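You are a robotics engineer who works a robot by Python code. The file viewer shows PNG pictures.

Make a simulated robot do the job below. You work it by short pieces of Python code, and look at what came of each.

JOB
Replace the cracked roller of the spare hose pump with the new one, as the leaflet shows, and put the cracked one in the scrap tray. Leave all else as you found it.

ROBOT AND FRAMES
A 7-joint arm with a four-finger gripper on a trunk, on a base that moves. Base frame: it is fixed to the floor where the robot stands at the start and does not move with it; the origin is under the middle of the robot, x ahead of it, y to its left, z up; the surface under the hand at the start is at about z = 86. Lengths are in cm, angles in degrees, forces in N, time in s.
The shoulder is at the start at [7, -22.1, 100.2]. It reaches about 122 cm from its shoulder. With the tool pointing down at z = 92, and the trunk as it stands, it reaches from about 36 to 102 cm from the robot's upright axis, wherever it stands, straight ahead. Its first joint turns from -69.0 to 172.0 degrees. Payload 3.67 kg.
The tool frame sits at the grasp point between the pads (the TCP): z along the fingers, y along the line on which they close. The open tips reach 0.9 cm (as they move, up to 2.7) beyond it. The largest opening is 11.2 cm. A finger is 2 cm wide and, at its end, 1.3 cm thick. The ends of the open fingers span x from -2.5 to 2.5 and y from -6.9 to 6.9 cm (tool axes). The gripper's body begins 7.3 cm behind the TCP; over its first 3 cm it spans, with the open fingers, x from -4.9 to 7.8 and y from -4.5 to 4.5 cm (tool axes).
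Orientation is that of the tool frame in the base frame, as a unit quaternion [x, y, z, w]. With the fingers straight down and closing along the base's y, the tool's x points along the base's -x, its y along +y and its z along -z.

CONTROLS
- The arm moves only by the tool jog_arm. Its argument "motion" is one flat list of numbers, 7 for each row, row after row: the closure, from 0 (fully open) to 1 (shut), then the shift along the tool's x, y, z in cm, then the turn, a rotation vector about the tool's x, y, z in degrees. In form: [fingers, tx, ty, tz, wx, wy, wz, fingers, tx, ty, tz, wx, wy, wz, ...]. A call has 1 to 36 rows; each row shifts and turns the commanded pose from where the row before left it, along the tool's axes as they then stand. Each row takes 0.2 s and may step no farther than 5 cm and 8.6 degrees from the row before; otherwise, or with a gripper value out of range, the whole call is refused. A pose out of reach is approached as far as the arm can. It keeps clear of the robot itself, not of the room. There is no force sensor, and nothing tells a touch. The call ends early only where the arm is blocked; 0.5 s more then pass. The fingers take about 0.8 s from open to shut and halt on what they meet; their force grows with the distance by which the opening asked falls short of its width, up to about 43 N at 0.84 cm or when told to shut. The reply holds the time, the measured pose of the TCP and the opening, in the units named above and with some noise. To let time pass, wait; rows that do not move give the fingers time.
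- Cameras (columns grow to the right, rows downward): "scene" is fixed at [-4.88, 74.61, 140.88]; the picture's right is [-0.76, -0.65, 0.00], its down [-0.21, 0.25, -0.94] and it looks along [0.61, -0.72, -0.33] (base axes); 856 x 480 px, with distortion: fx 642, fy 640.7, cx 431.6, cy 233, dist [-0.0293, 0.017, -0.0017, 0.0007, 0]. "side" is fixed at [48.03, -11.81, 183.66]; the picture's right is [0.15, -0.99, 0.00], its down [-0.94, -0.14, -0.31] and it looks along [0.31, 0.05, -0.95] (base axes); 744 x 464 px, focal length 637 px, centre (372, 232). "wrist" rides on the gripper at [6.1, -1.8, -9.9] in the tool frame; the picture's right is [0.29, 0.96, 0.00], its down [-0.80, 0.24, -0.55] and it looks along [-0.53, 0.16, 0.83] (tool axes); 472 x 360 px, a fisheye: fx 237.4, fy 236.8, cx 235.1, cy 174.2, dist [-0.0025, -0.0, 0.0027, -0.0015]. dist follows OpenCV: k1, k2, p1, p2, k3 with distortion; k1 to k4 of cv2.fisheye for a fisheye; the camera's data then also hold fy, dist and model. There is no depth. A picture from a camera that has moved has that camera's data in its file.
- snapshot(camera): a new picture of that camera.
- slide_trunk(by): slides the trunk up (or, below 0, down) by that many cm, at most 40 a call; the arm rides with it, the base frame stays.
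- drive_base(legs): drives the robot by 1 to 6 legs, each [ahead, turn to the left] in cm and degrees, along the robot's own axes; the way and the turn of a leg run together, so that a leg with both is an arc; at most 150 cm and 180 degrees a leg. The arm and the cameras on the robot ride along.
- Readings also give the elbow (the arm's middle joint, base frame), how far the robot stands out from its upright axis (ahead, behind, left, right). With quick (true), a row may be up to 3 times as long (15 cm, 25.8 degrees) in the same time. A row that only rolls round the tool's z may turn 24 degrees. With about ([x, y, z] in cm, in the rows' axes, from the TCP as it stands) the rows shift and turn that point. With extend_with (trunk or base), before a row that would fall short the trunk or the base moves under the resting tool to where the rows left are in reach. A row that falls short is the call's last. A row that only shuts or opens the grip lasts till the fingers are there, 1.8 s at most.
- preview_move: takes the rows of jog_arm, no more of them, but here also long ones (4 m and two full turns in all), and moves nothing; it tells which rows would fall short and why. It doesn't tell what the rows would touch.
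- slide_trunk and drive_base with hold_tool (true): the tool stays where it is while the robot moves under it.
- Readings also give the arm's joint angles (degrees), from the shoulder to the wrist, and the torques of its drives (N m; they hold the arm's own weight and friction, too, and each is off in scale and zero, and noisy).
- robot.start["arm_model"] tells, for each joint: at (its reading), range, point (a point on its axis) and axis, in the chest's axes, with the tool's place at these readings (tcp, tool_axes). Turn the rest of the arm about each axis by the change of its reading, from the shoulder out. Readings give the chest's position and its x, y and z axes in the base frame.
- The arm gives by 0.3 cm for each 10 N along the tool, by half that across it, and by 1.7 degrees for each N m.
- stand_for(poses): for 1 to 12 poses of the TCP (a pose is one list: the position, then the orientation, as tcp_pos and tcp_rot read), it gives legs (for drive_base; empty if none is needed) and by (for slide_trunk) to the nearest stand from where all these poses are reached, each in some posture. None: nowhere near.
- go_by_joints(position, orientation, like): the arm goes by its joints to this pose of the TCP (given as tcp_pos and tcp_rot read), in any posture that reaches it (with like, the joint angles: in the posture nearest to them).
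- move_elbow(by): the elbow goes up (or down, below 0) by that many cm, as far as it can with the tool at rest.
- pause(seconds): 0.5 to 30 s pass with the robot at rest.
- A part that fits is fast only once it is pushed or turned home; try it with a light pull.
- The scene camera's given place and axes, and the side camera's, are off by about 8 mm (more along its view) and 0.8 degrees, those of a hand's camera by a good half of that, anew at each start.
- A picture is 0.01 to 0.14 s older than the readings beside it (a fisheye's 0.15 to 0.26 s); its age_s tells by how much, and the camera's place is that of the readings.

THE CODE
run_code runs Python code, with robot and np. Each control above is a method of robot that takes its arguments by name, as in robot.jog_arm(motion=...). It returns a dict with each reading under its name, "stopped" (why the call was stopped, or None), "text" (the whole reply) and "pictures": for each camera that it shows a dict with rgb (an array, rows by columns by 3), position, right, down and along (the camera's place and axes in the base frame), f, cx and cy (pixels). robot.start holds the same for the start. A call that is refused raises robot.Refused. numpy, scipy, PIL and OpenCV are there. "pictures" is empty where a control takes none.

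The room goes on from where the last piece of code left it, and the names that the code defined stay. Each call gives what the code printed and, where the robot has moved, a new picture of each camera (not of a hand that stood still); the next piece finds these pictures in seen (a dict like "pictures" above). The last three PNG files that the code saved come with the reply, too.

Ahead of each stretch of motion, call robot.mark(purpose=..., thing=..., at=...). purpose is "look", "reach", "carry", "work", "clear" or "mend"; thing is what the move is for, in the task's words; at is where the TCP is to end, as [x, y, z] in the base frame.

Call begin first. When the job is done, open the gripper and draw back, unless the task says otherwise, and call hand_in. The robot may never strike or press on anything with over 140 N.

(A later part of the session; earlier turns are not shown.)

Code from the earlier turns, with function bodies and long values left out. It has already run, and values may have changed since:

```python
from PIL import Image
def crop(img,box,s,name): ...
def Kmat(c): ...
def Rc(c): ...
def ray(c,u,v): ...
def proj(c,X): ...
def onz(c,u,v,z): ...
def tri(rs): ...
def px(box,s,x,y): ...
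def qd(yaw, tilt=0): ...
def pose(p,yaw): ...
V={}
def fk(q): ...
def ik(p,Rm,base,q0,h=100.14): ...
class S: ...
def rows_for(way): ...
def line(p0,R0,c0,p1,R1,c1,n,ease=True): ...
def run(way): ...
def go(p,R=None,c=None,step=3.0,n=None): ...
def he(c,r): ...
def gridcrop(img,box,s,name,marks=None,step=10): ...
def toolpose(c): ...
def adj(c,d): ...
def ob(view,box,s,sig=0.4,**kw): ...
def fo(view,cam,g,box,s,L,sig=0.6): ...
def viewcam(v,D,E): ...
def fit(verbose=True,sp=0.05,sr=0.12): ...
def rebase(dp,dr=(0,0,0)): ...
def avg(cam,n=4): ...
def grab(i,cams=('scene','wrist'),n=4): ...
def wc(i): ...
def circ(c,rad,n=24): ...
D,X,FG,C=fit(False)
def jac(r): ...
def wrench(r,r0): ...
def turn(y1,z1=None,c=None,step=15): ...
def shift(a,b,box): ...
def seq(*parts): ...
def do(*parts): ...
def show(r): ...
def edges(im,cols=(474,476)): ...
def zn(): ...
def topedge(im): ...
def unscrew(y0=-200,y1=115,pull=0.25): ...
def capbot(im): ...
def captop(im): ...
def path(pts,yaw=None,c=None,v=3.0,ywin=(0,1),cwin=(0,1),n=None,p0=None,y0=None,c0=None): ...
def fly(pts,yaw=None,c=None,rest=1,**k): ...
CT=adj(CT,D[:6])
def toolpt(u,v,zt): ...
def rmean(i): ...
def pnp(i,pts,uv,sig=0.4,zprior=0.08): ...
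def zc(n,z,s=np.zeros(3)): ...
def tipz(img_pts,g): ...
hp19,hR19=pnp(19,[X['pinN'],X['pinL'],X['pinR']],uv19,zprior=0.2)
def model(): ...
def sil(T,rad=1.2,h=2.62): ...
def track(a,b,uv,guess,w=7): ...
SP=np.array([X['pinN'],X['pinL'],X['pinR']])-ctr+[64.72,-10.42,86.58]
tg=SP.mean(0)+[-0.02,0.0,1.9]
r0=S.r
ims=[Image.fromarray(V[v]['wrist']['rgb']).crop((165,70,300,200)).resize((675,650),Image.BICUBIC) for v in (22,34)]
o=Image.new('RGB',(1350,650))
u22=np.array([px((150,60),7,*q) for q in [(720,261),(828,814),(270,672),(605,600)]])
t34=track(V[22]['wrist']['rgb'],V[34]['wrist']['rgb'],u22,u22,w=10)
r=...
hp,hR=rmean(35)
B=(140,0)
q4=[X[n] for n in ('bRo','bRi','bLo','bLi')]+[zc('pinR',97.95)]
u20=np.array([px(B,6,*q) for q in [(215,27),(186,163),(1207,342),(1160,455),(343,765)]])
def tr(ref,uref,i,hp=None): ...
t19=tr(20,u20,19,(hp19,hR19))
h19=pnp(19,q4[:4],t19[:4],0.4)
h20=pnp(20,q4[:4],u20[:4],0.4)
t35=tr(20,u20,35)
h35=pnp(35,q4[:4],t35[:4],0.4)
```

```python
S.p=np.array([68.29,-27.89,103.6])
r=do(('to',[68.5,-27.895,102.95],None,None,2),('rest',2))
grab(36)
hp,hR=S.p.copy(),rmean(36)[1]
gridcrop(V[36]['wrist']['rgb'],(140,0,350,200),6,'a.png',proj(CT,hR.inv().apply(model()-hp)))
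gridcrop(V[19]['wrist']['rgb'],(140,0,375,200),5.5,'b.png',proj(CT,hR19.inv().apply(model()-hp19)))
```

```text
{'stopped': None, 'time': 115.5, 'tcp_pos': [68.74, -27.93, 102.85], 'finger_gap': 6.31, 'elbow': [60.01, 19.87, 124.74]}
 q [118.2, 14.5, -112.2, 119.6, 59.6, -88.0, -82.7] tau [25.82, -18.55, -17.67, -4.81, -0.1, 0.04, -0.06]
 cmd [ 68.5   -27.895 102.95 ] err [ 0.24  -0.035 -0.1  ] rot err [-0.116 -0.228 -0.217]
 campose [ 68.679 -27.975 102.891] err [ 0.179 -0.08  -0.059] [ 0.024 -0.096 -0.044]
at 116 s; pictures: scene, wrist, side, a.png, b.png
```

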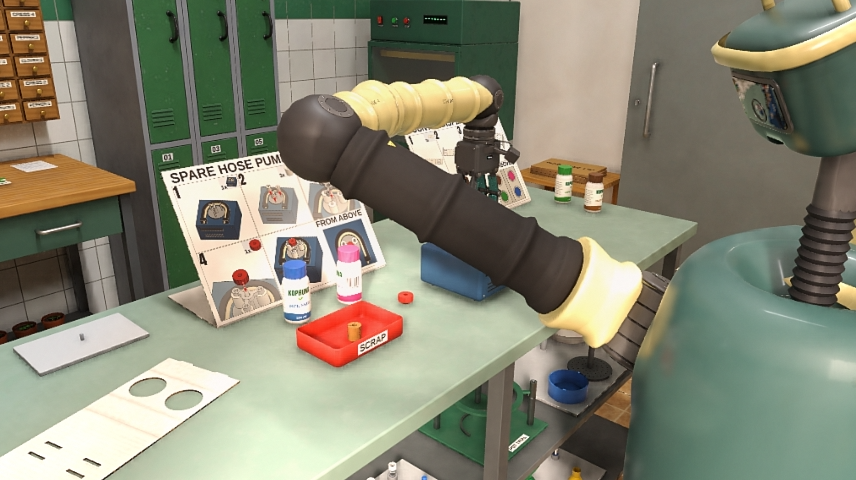

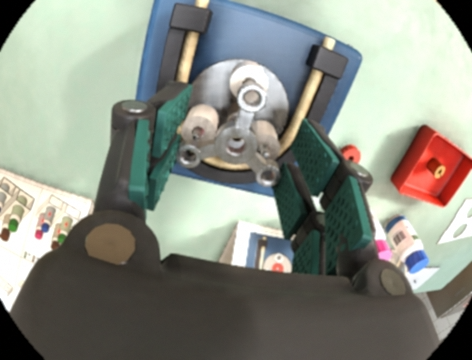

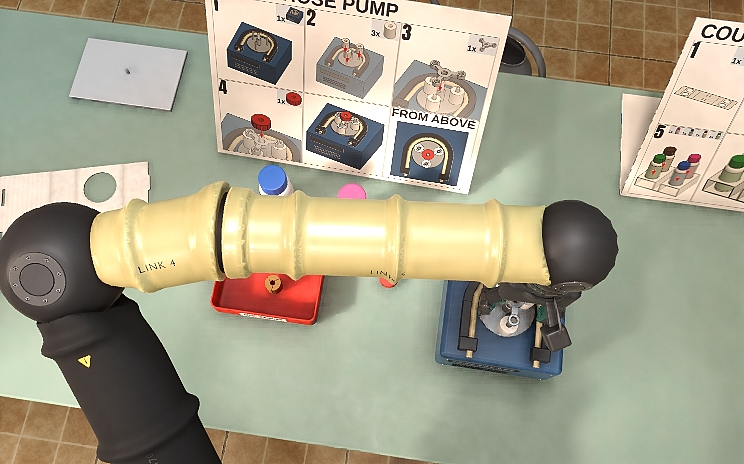

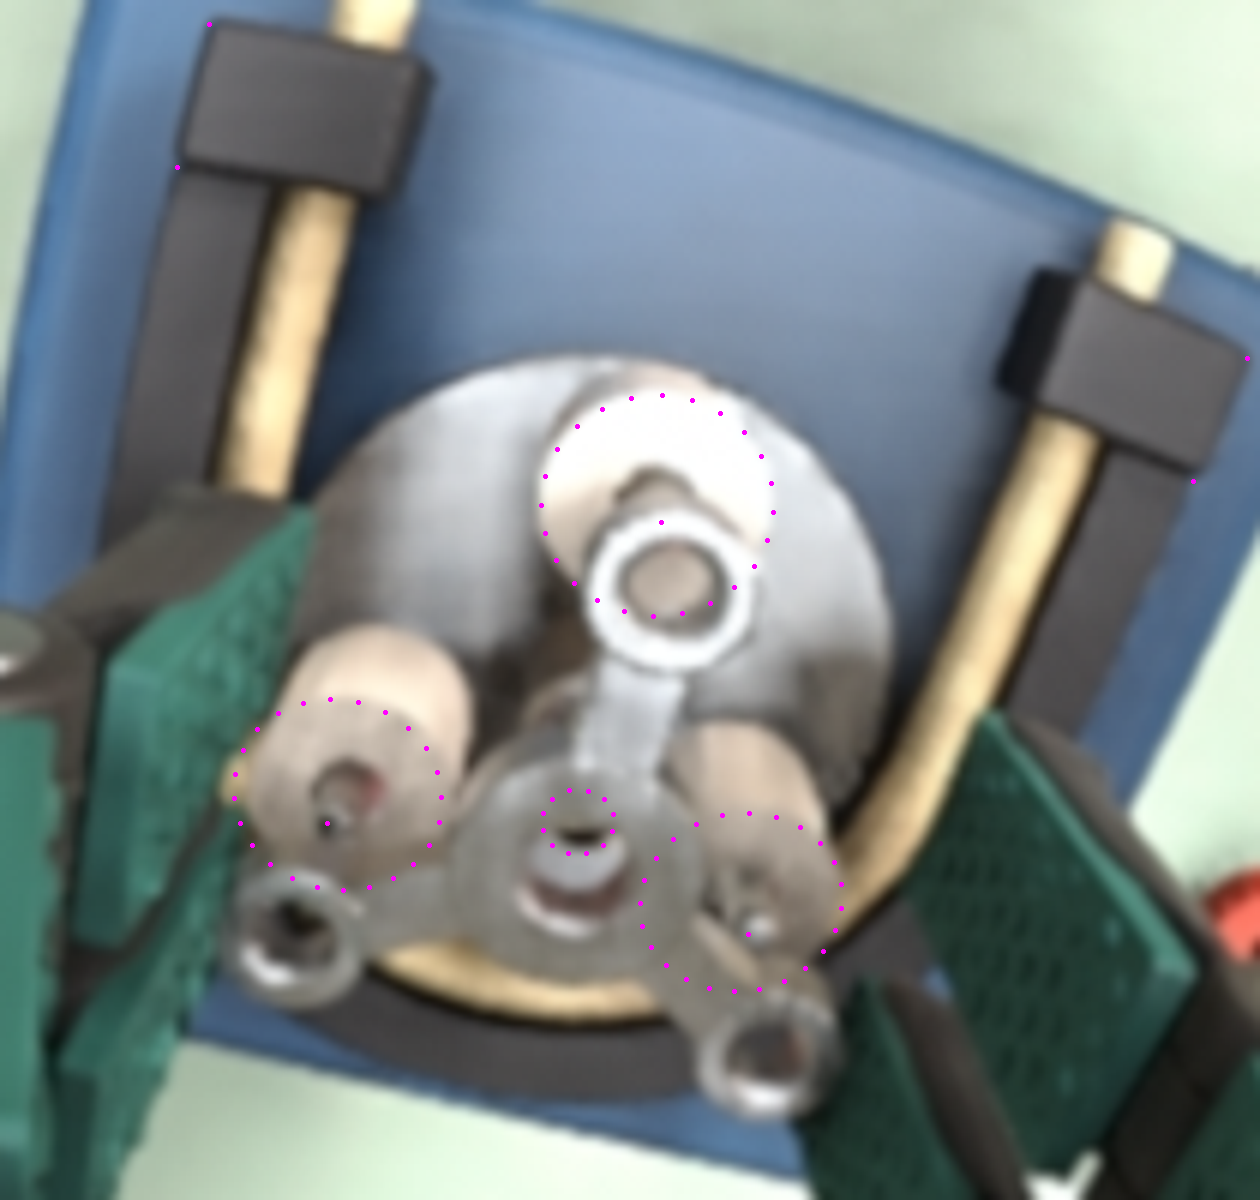

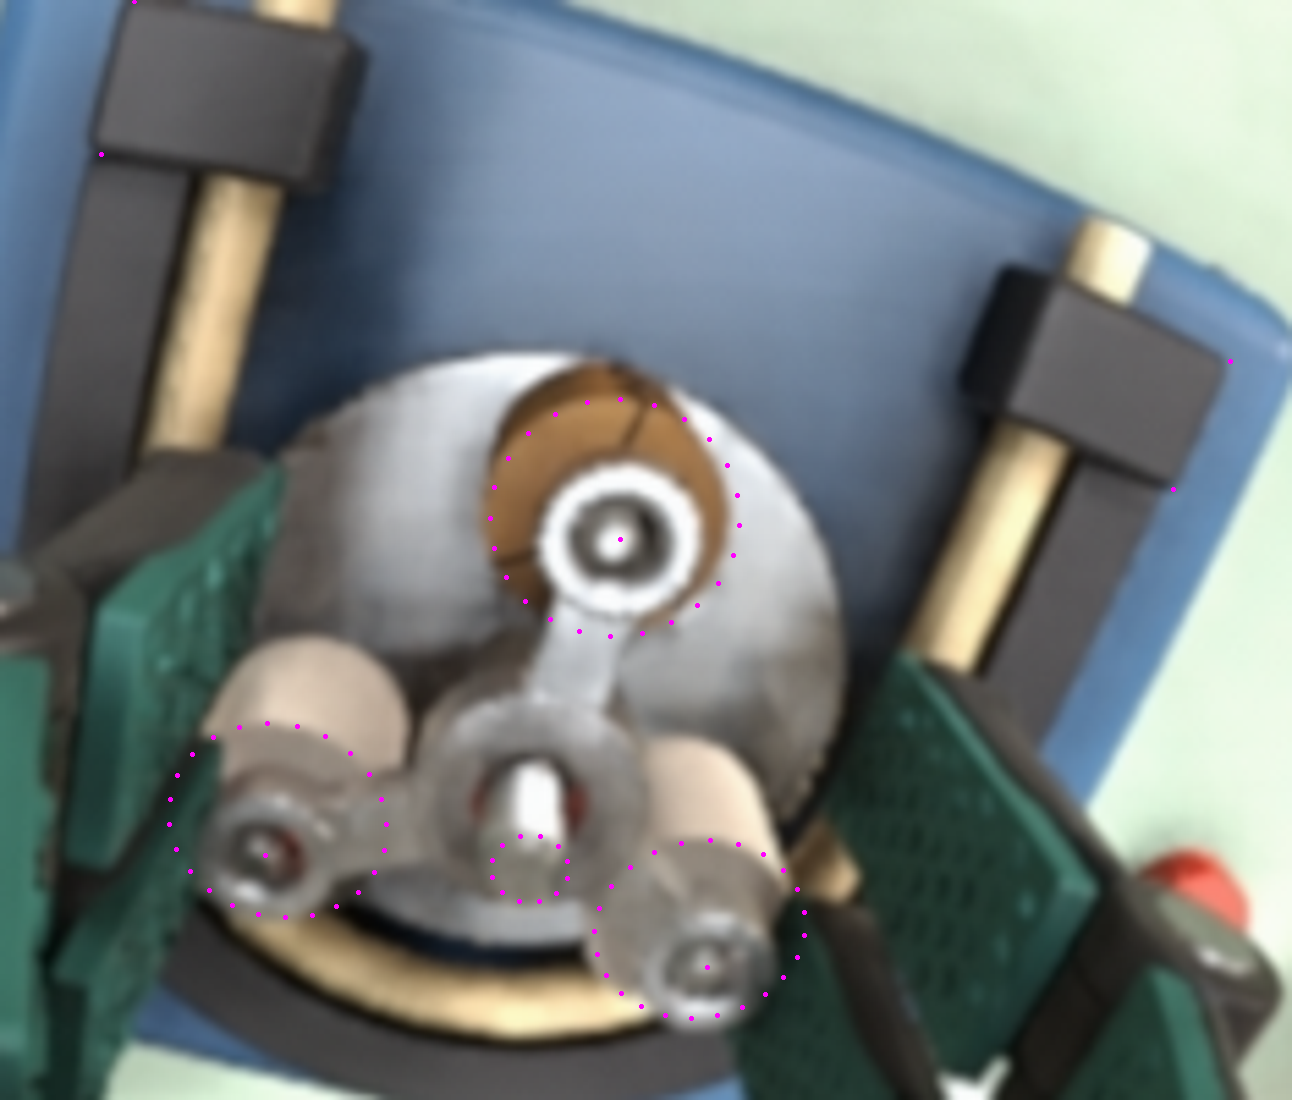

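```python
B=(140,0)
u36=np.array([px(B,6,*q) for q in [(212,20),(181,160),(1249,350),(1199,472),(347,790)]])
h36=pnp(36,q4,u36,0.4)
S.p=h36[0].copy();r0=S.r
T=[68.485,-27.905]
r=do(('to',[*T,102.75],None,None,1),('to',[*T,101.8],None,None,3),('rest',1))
F=wrench(r,r0);print(F)
if F[2]>-5:
    r=do(('to',[*T,101.0],None,None,3),('rest',1));F=wrench(r,r0);print(F)
if F[2]>-5:
    r=do(('to',[*T,100.42],None,None,2),('rest',2));F=wrench(r,r0);print(F)
grab(37)
ims=[Image.fromarray(V[v]['wrist']['rgb']).crop((165,55,300,200)).resize((675,725),Image.BICUBIC) for v in (19,37)]
o=Image.new('RGB',(1350,725));[o.paste(i,(675*k,0)) for k,i in enumerate(ims)];o.save('a.png')
```

```text
pnp hand [ 68.603 -27.951 102.98 ] rot [-0.028 -0.154 -1.143] d [-0.107  0.002  0.109  0.017  0.008 -0.313] res [ 0.2 -0.2  0.1  0.3  0.4 -0.2 -0.  -0.  -0.5  0.2]
{'stopped': None, 'time': 116.6, 'tcp_pos': [68.66, -27.9, 101.72], 'finger_gap': 6.31, 'elbow': [60.1, 19.78, 124.5]}
 q [118.1, 14.4, -111.2, 120.6, 60.2, -87.0, -83.0] tau [26.22, -17.84, -17.02, -4.34, -0.06, 0.05, -0.04]
 cmd [ 68.485 -27.905 101.8  ] err [ 0.175  0.005 -0.08 ] rot err [-0.002 -0.344 -0.217]
[-0.053 -0.978 -1.497  0.243 -0.067 -0.013]
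{'stopped': None, 'time': 117.6, 'tcp_pos': [68.51, -27.97, 100.8], 'finger_gap': 6.31, 'elbow': [60.28, 19.67, 123.92]}
 q [117.5, 14.7, -110.4, 121.0, 61.0, -86.5, -83.3] tau [26.2, -17.09, -17.44, -4.99, -0.13, -0.14, 0.02]
 cmd [ 68.485 -27.905 101.   ] err [ 0.025 -0.065 -0.2  ] rot err [-0.001 -0.229 -0.217]
[ 1.308 -2.986 -0.043  0.824  0.349 -0.081]
{'stopped': None, 'time': 118.5, 'tcp_pos': [68.56, -27.8, 100.61], 'finger_gap': 6.31, 'elbow': [60.3, 19.66, 124.31]}
 q [117.5, 14.6, -110.1, 121.3, 61.4, -86.0, -83.4] tau [25.9, -16.66, -13.54, -3.34, -0.38, -0.46, -0.21]
 cmd [ 68.485 -27.905 100.42 ] err [0.075 0.105 0.19 ] rot err [-0.231 -0.228 -0.102]
[ 1.194 -0.704 -7.601  0.674  0.546  0.163]
 campose [ 68.569 -27.834 100.535] err [0.084 0.071 0.115] [-0.136 -0.367 -0.147]
at 119 s; pictures: scene, wrist, side, a.png
```

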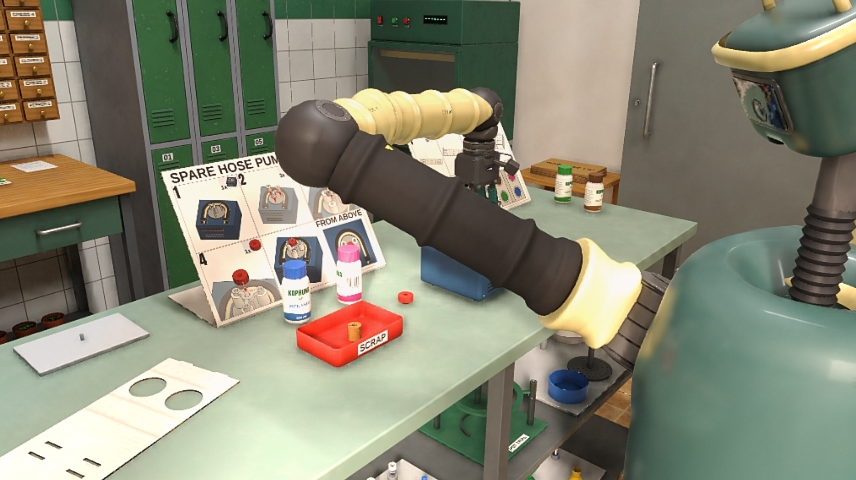

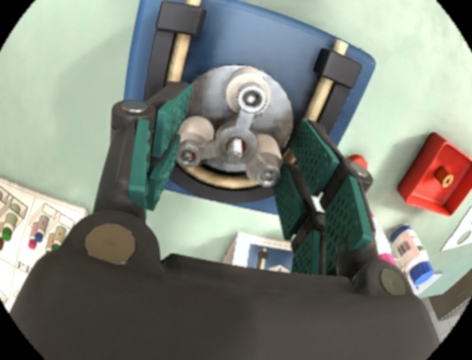

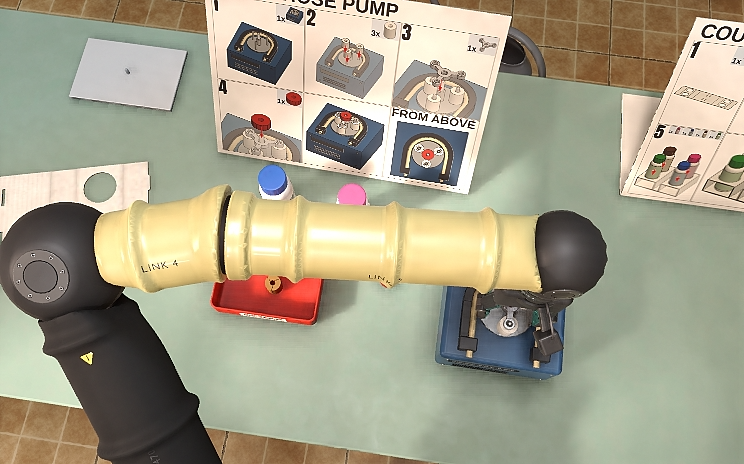

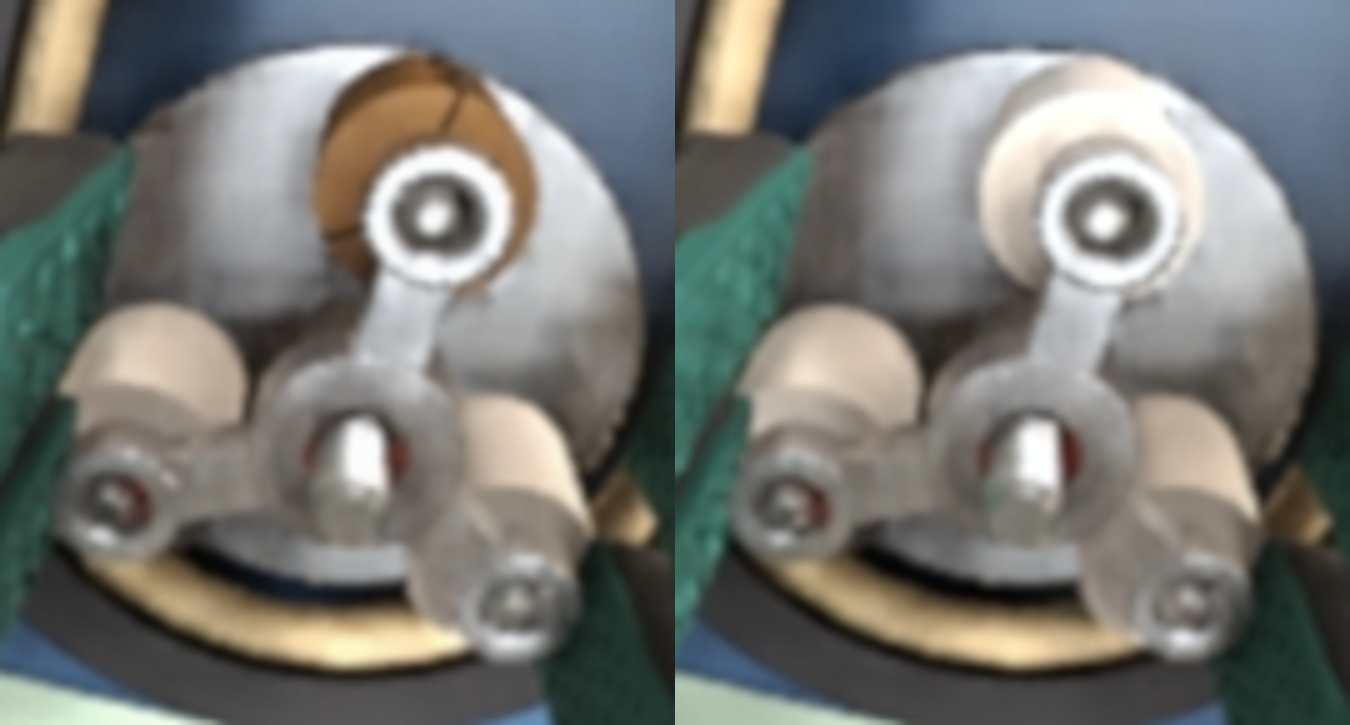

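```python
robot.mark(purpose='clear',thing='spider',at=[*T,103])
r=do(('to',[*T,100.62],None,None,1),('grip',0.32))
robot.mark(purpose='reach',thing='red nut',at=[72.6,-11.0,92])
r=fly([[*T,103.5],[68.9,-26,105.5],[70.6,-19,105.3],[72.2,-12,100.5],[72.5,-11.0,95],[72.5,-11.0,92]],yaw=50,c=0.6,v=2.4,ywin=(0.2,0.85),cwin=(0.3,0.7),rest=3)
grab(38,('scene','wrist','side'))
hp,hR=rmean(38)
NUT=np.array([72.6,-11.02,87.57])
gridcrop(V[38]['wrist']['rgb'],(170,70,310,210),8,'a.png',proj(CT,hR.inv().apply(np.vstack([circ(NUT,1.5),NUT])-hp)))
gridcrop(V[38]['side']['rgb'],(475,270,545,350),13,'b.png')
```

```text
{'stopped': None, 'time': 119.2, 'tcp_pos': [68.51, -27.74, 100.52], 'finger_gap': 7.61, 'elbow': [60.31, 19.72, 124.12]}
 q [117.5, 14.5, -110.1, 121.4, 61.3, -86.0, -83.4] tau [25.67, -15.8, -16.29, -4.79, 0.0, 0.02, -0.06]
 cmd [ 68.485 -27.905 100.62 ] err [ 0.025  0.165 -0.1  ] rot err [-0.231 -0.228 -0.102]
{'stopped': None, 'time': 122.9, 'tcp_pos': [72.51, -10.85, 91.86], 'finger_gap': 4.49, 'elbow': [50.68, 31.31, 121.54]}
 q [113.8, -1.9, -93.2, 125.7, 68.2, -79.3, -116.7] tau [33.26, -8.92, -17.25, -3.36, 0.02, -0.03, -0.09]
 cmd [ 72.5 -11.   92. ] err [ 0.01  0.15 -0.14] rot err [-0.104 -0.048 -0.098]
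 campose [ 72.578 -11.002  91.807] err [ 0.078 -0.002 -0.193] [-0.157 -0.063 -0.22 ]
at 123 s; pictures: scene, wrist, side, a.png, b.png
```

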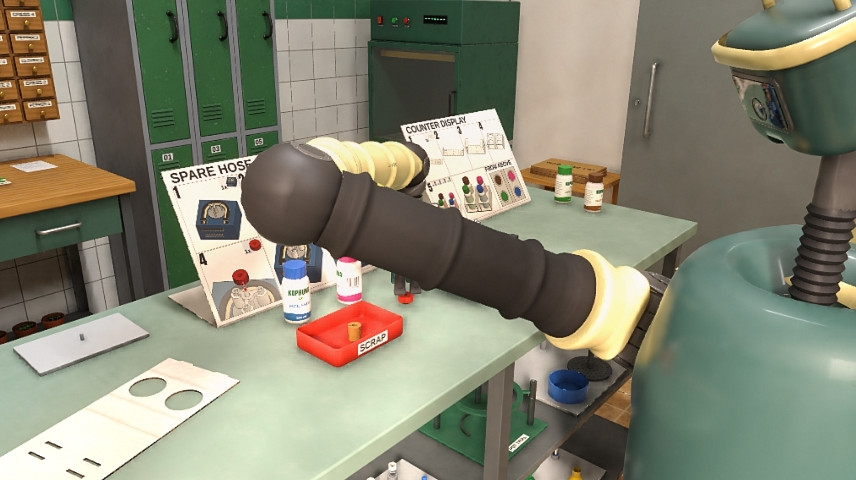

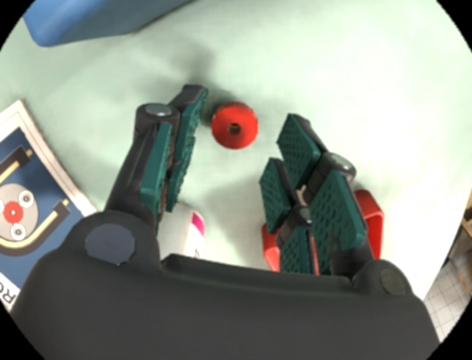

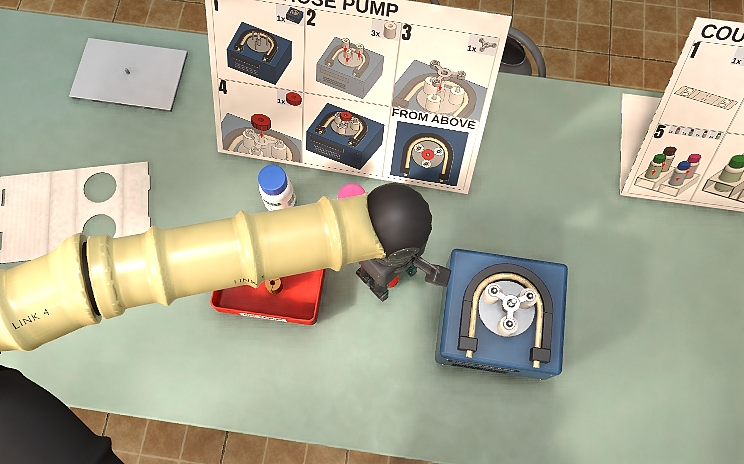

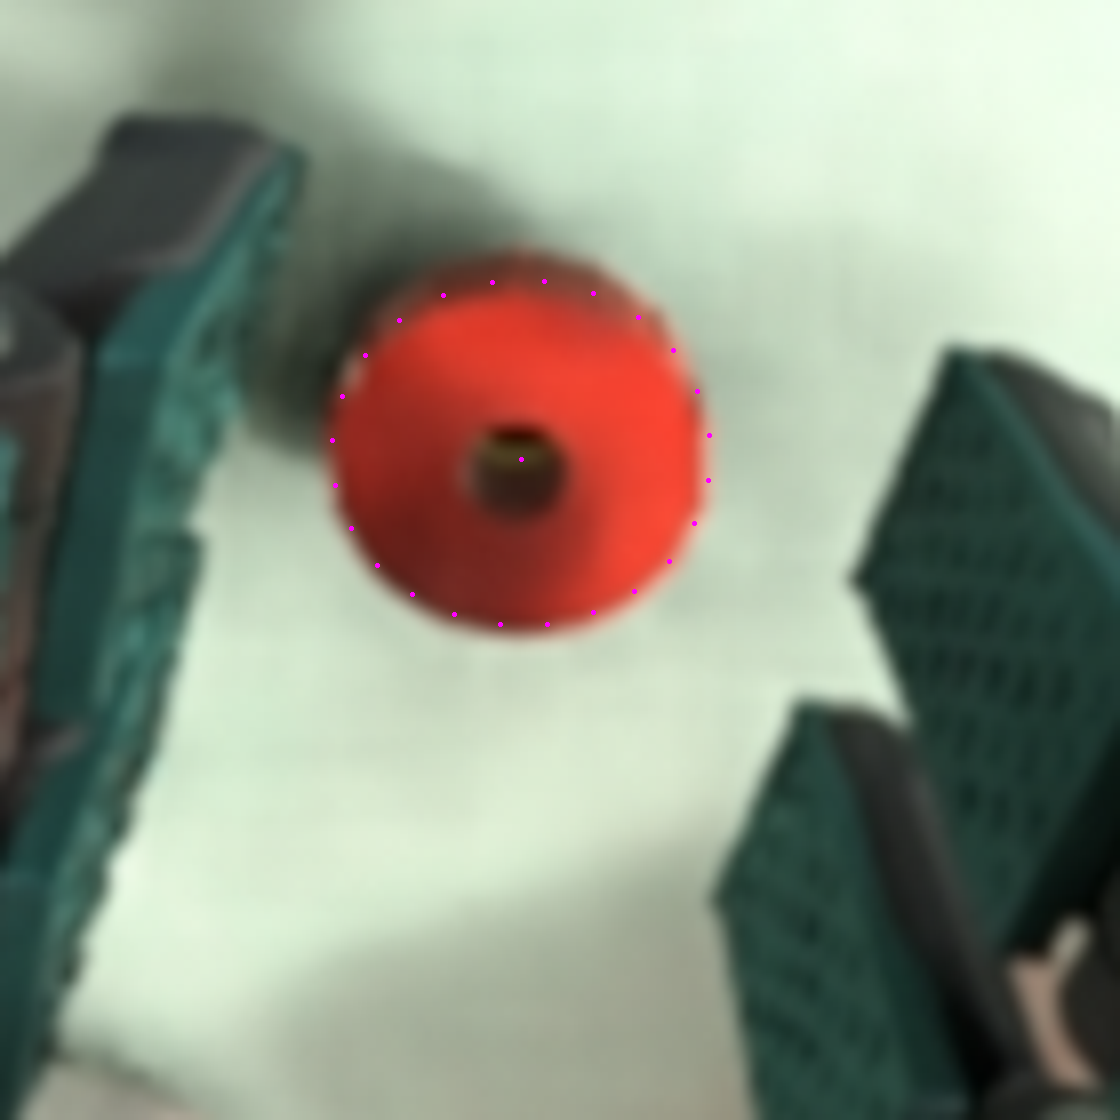

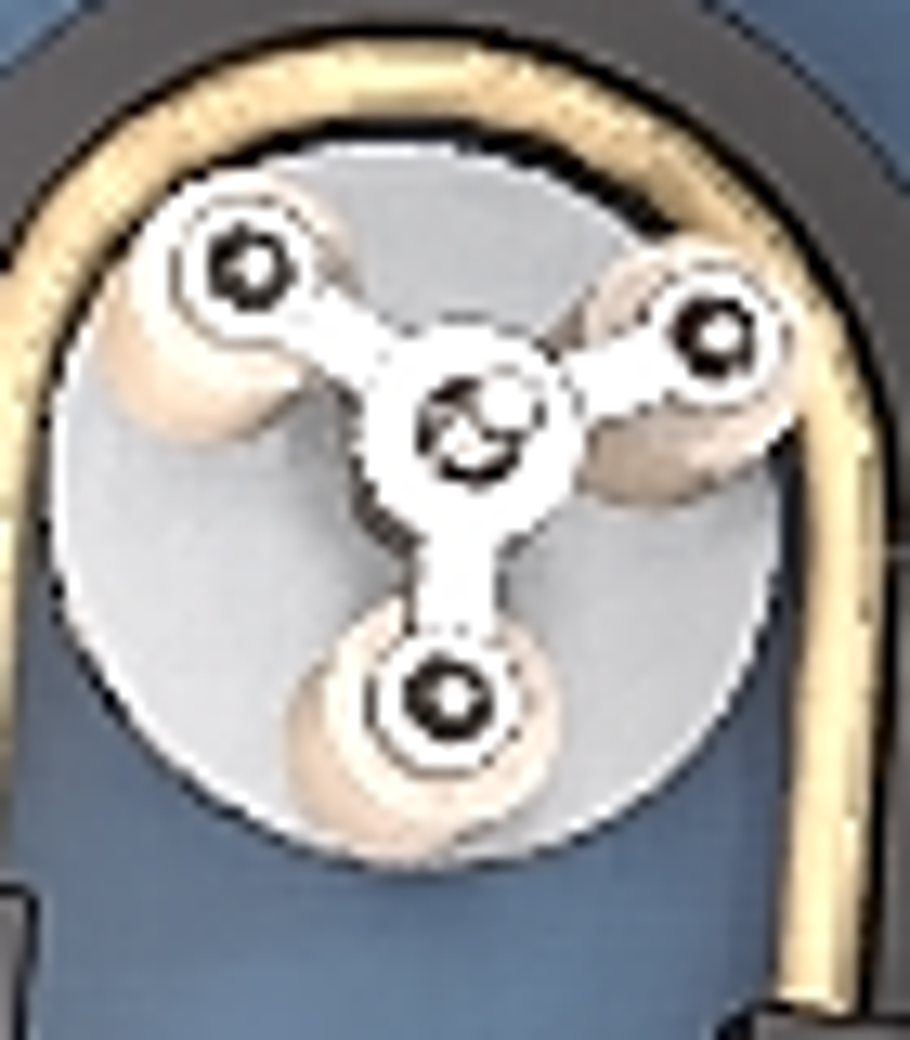

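```python
o,d=ray(CT,*px((170,70),8,518,469));o=hp+hR.apply(o);d=hR.apply(d);N2=o+d*(NUT[2]-o[2])/d[2];print(N2)
S.p=hp.copy();r0=S.r
tg=[N2[0],N2[1],89.05]
robot.mark(purpose='reach',thing='red nut',at=list(map(float,tg)))
r=do(('to',tg,None,0.65,3),('rest',1),('grip',0.84),('rest',2));print(wrench(r,r0))
grab(39)
ims=[Image.fromarray(V[v]['wrist']['rgb']).crop((200,100,275,185)).resize((675,765),Image.BICUBIC) for v in (4,39)]
o=Image.new('RGB',(1350,765));[o.paste(i,(675*k,0)) for k,i in enumerate(ims)];o.save('a.png')
```

```text
[ 72.658 -10.955  87.57 ]
{'stopped': None, 'time': 124.7, 'tcp_pos': [72.72, -11.04, 89.11], 'finger_gap': 2.75, 'elbow': [51.49, 31.24, 120.42]}
 q [113.0, -1.1, -90.7, 126.3, 70.4, -77.5, -117.5] tau [33.6, -9.08, -17.4, -2.33, 0.03, 0.11, -0.11]
 cmd [ 72.658 -10.955  89.05 ] err [ 0.062 -0.085  0.06 ] rot err [-0.048  0.104 -0.098]
[-2.687  0.232 -0.08  -0.143 -0.666  0.024]
 campose [ 72.722 -11.09   89.014] err [ 0.064 -0.135 -0.036] [-0.104  0.114 -0.162]
at 125 s; pictures: scene, wrist, side, a.png
```

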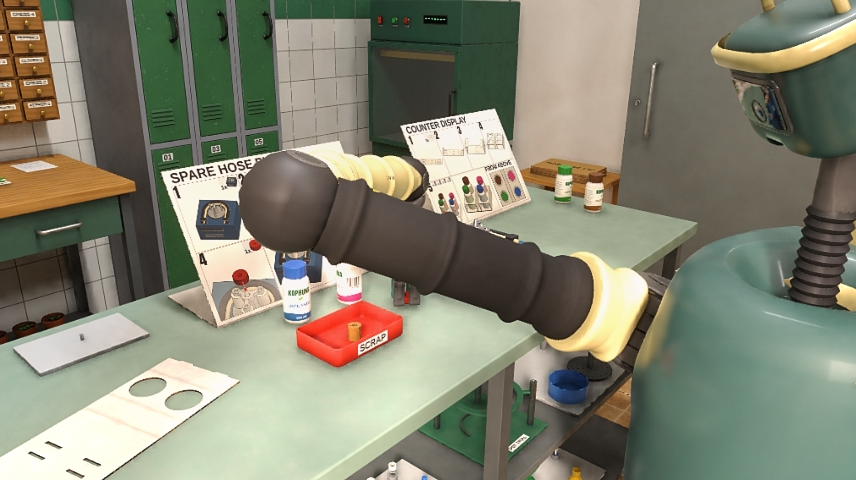

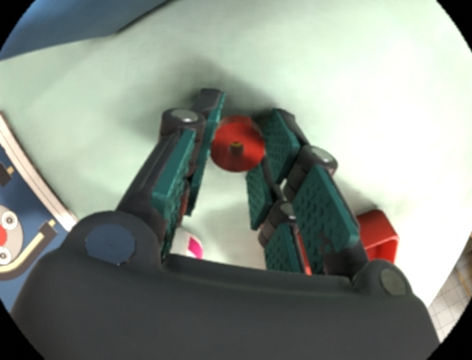

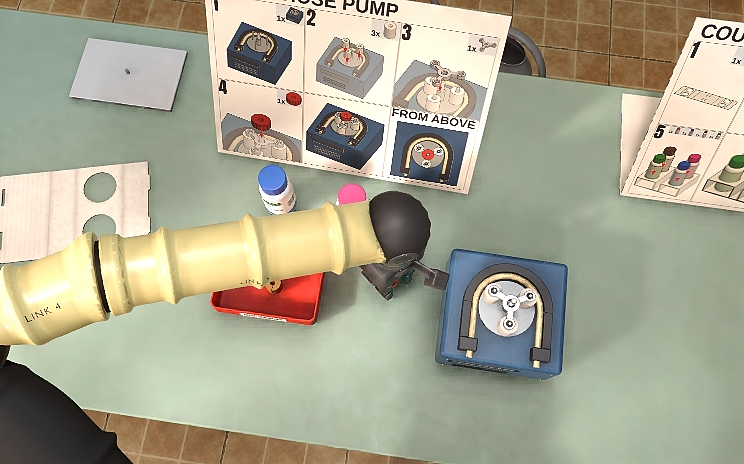

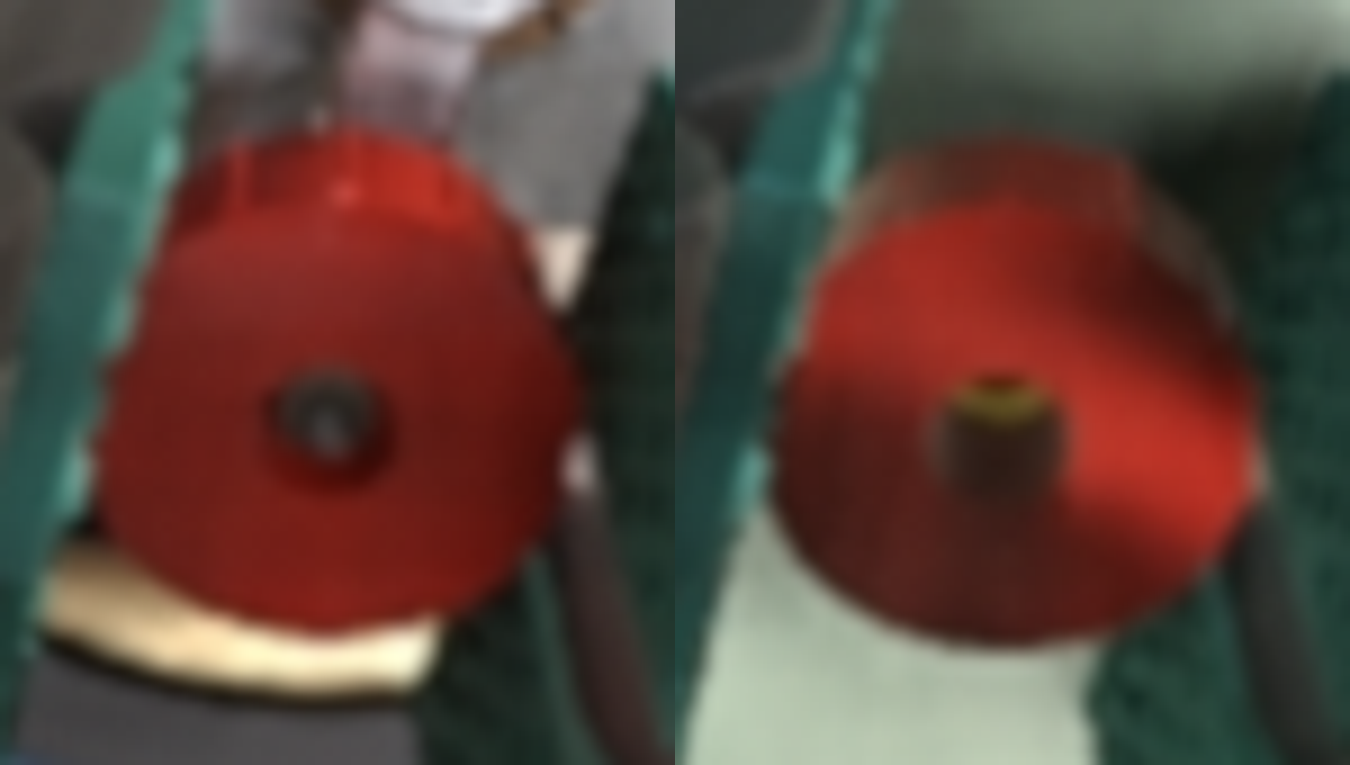

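```python
robot.mark(purpose='carry',thing='red nut',at=[68.5,-27.92,102.5])
r=fly([[72.66,-10.95,94],[72.3,-12,101],[70.6,-19,105.8],[68.8,-26.3,106],[68.55,-27.9,105],[68.55,-27.92,104.1]],yaw=118,v=2.0,ywin=(0.3,0.9),rest=3)
if r is not None:
    grab(40,('scene','wrist','side'))
    hp,hR=rmean(40)
    gridcrop(V[40]['wrist']['rgb'],(130,0,380,220),5,'a.png',proj(CT,hR.inv().apply(model()-hp)))
    hp15,hR15=rmean(15)
    gridcrop(V[15]['wrist']['rgb'],(130,0,380,220),5,'b.png',proj(CT,hR15.inv().apply(model()-hp15)))
    gridcrop(V[40]['scene']['rgb'],(440,170,520,260),12,'c.png')
```

```text
{'stopped': None, 'time': 128.6, 'tcp_pos': [68.61, -28.02, 104.23], 'finger_gap': 2.75, 'elbow': [41.1, 6.05, 147.41]}
 q [155.5, 5.3, -93.7, 119.0, 29.0, -60.3, -171.6] tau [14.38, -29.24, -7.91, -9.33, -0.05, -0.06, -0.05]
 cmd [ 68.55 -27.92 104.1 ] err [ 0.06 -0.1   0.13] rot err [-0.138 -0.452 -0.006]
 campose [ 68.616 -28.075 104.229] err [ 0.066 -0.155  0.129] [-0.078 -0.453  0.006]
at 129 s; pictures: scene, wrist, side, a.png, b.png, c.png
```

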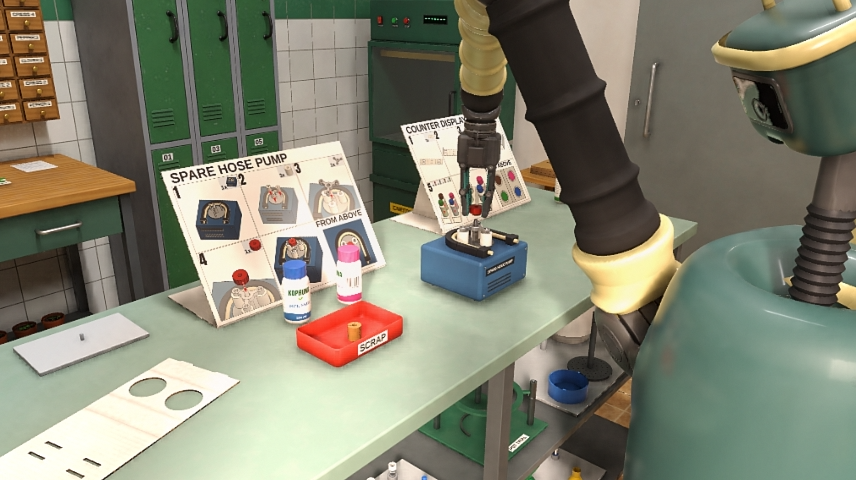

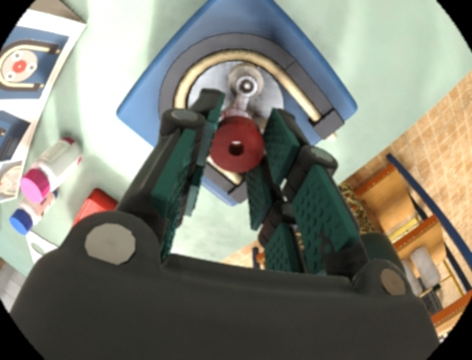

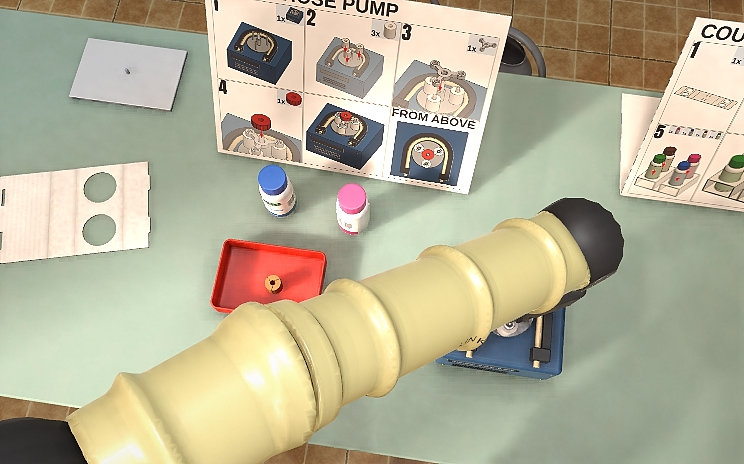

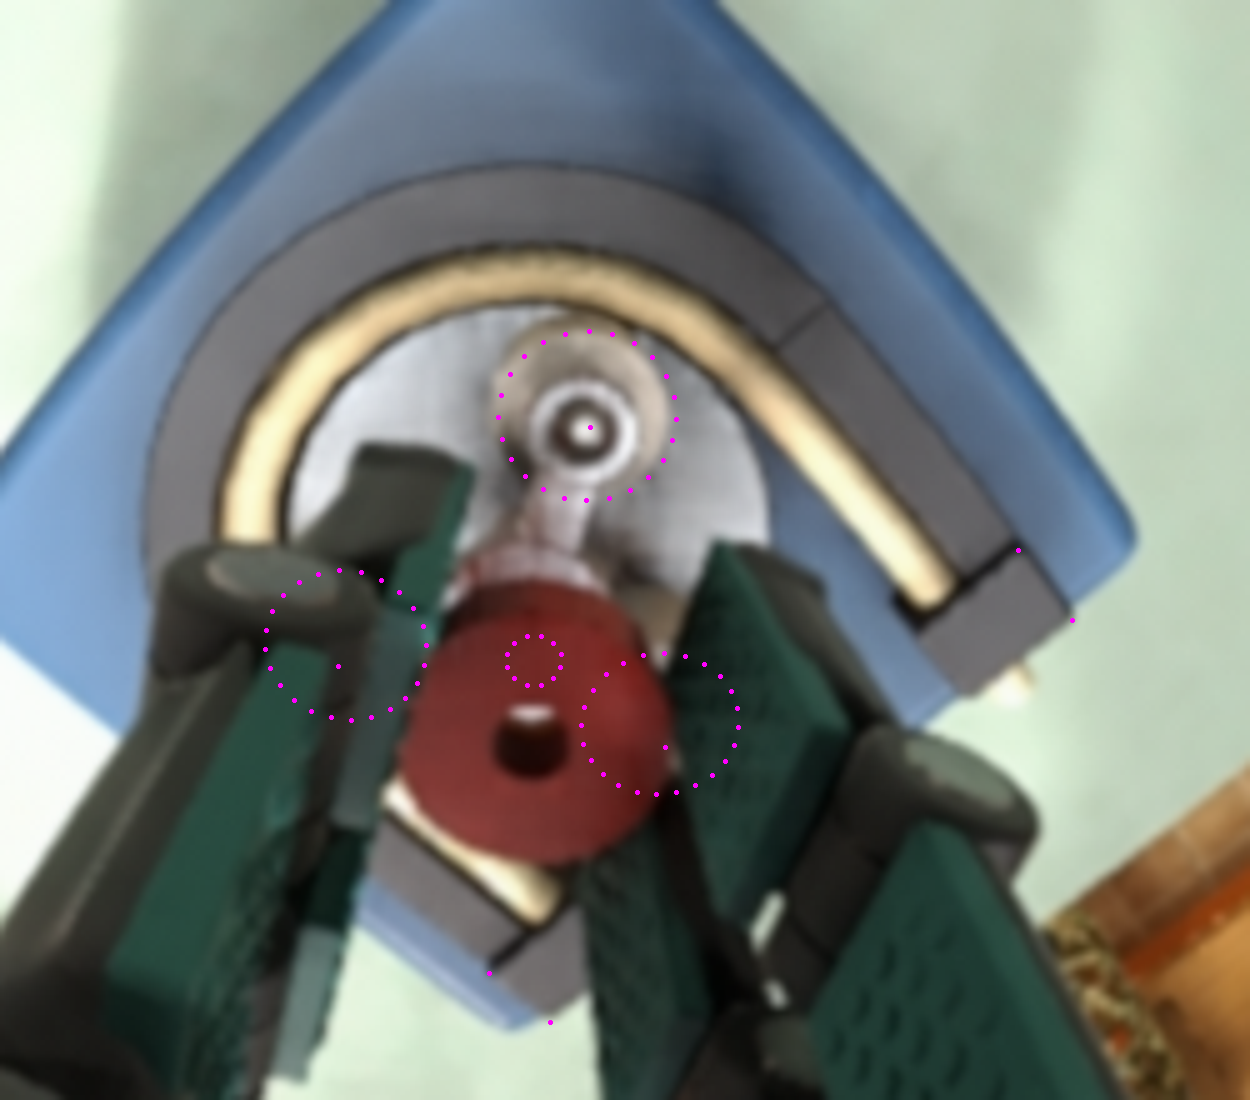

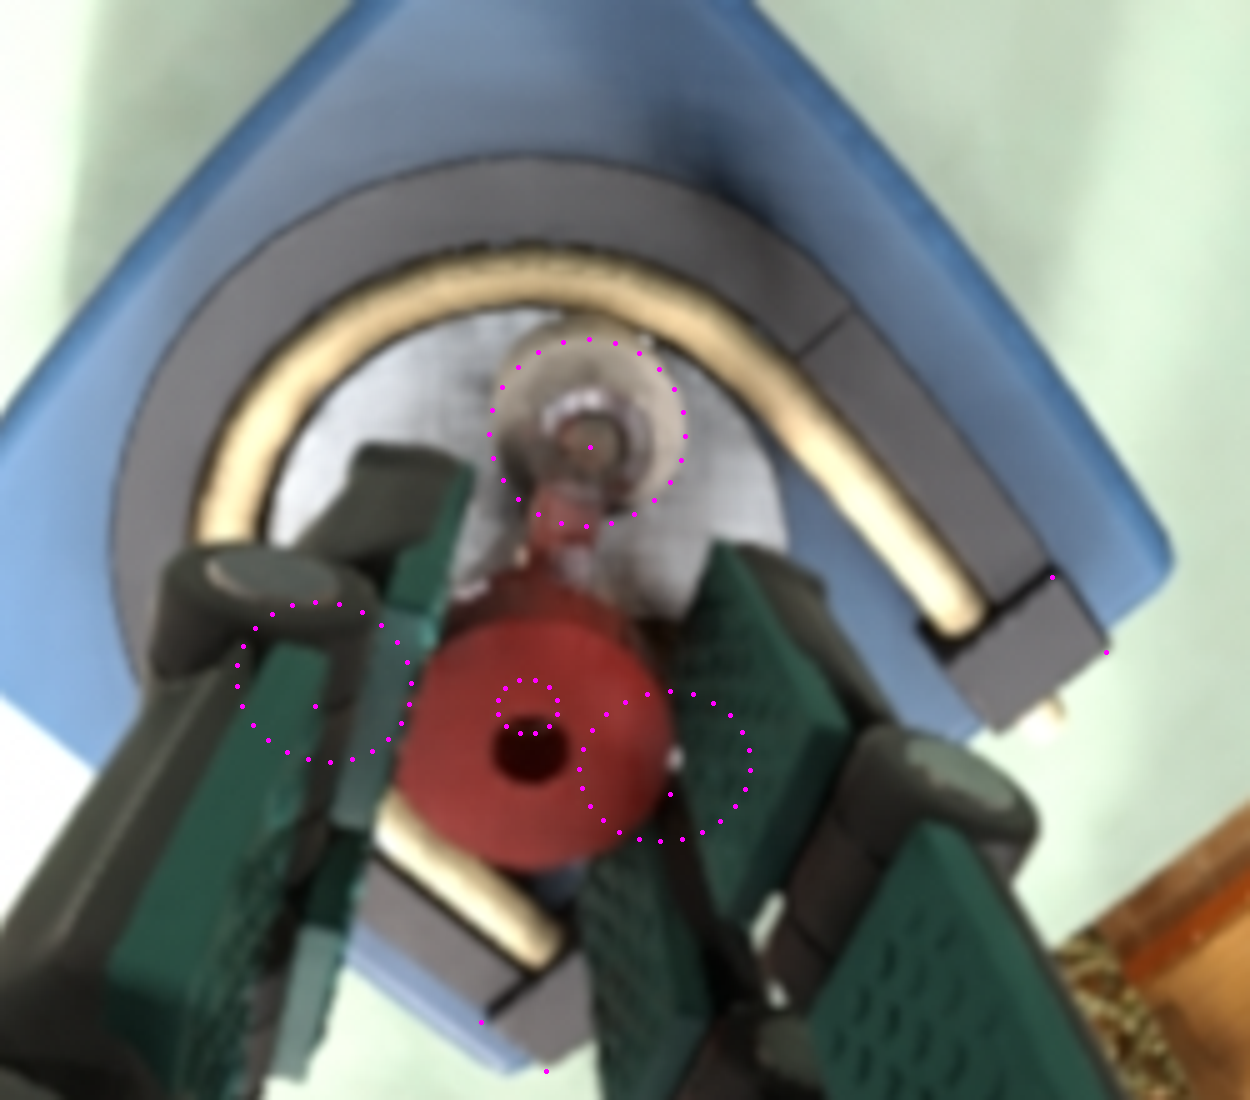

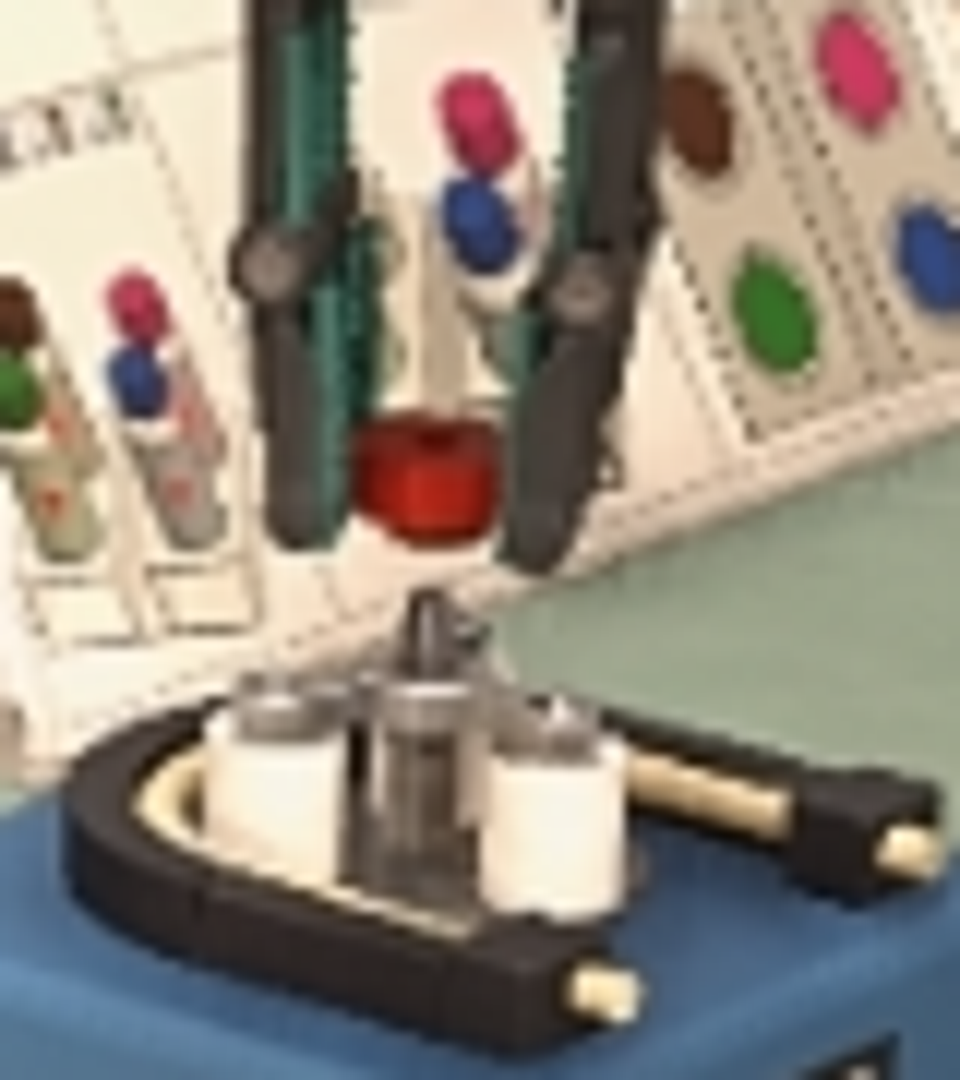

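```python
B=(130,0)
seamR=X['seamL']+[-0.09,-12.15,0.5]
q6=[X['bRi'],X['bRo'],X['bLi'],X['bLo'],X['pinR']]
u40=[px(B,5,*q) for q in [(1016,543),(1073,614),(493,966),(548,1014),(583,432)]]
u15=[px(B,5,*q) for q in [(1056,568),(1110,643),(485,1015),(548,1064),(593,443)]]
h40=pnp(40,q6,u40,0.5);h15=pnp(15,q6,u15,0.5)
n40=toolpt(*px(B,5,531,742),1.45);n15=toolpt(*px(B,5,530,749),1.41);print(n40,n15)
a40=h40[0]+h40[1].apply(n40+[0,0,1.6]);a15=h15[0]+h15[1].apply(n15+[0,0,1.6]);print(a40,a15)
```

```text
pnp hand [ 68.587 -28.086 104.332] rot [ -0.428  -0.24  117.55 ] d [-0.026 -0.038  0.102  0.097  0.043 -0.449] res [-0.2  0.3 -0.8 -0.  -0.5  0.8  0.8  0.8  0.5 -1.2]
pnp hand [ 68.468 -27.956 102.722] rot [ -0.132  -0.255 117.927] d [-0.03   0.087  0.054  0.04   0.035 -0.193] res [-0.3  0.3 -0.1  0.2  0.   0.3  0.4  0.4  0.  -0.7]
[ 0.022 -0.036  1.45 ] [-0.042 -0.028  1.41 ]
[ 68.651 -28.09  101.282] [ 68.483 -27.9    99.712]
at 129 s; pictures: none, as the robot has not moved
```

```python
S.p=h40[0].copy();rebase([0,0,-0.05],[-0.1,-0.38,0])
CX,CY=68.46,-27.91
r=do(('to',[CX,CY,103.55],None,None,2),('rest',2))
grab(41)
g=proj(CT,rmean(41)[1].inv().apply(np.array(q6)-S.p))
t41=track(V[40]['wrist']['rgb'],V[41]['wrist']['rgb'],u40,g,w=6)
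h41=pnp(41,q6,t41,0.5);print(h41[0]+h41[1].apply(n40+[0,0,1.6]))
gridcrop(V[41]['wrist']['rgb'],(130,0,380,220),5,'a.png',t41)
gridcrop(V[41]['scene']['rgb'],(440,170,520,260),12,'c.png')
```

```text
{'stopped': None, 'time': 129.6, 'tcp_pos': [68.49, -27.75, 103.47], 'finger_gap': 2.75, 'elbow': [41.39, 5.74, 147.17]}
 q [155.3, 5.6, -93.1, 119.5, 28.9, -60.0, -171.4] tau [14.28, -28.51, -8.12, -8.52, -0.21, -0.05, 0.02]
 cmd [ 68.46 -27.91 103.55] err [ 0.03  0.16 -0.08] rot err [ 0.02   0.256 -0.006]
 campose [ 68.468 -27.694 103.451] err [ 0.008  0.216 -0.099] [ 0.017  0.254 -0.053]
pnp hand [ 68.375 -27.823 103.581] rot [  0.387   0.053 117.392] d [-0.104 -0.101  0.12   0.109  0.045 -0.578] res [-0.2  0.3 -0.9 -0.1 -0.4  0.8  0.8  1.   0.5 -1.2]
[ 68.401 -27.819 100.53 ]
at 130 s; pictures: scene, wrist, side, a.png, c.png
```

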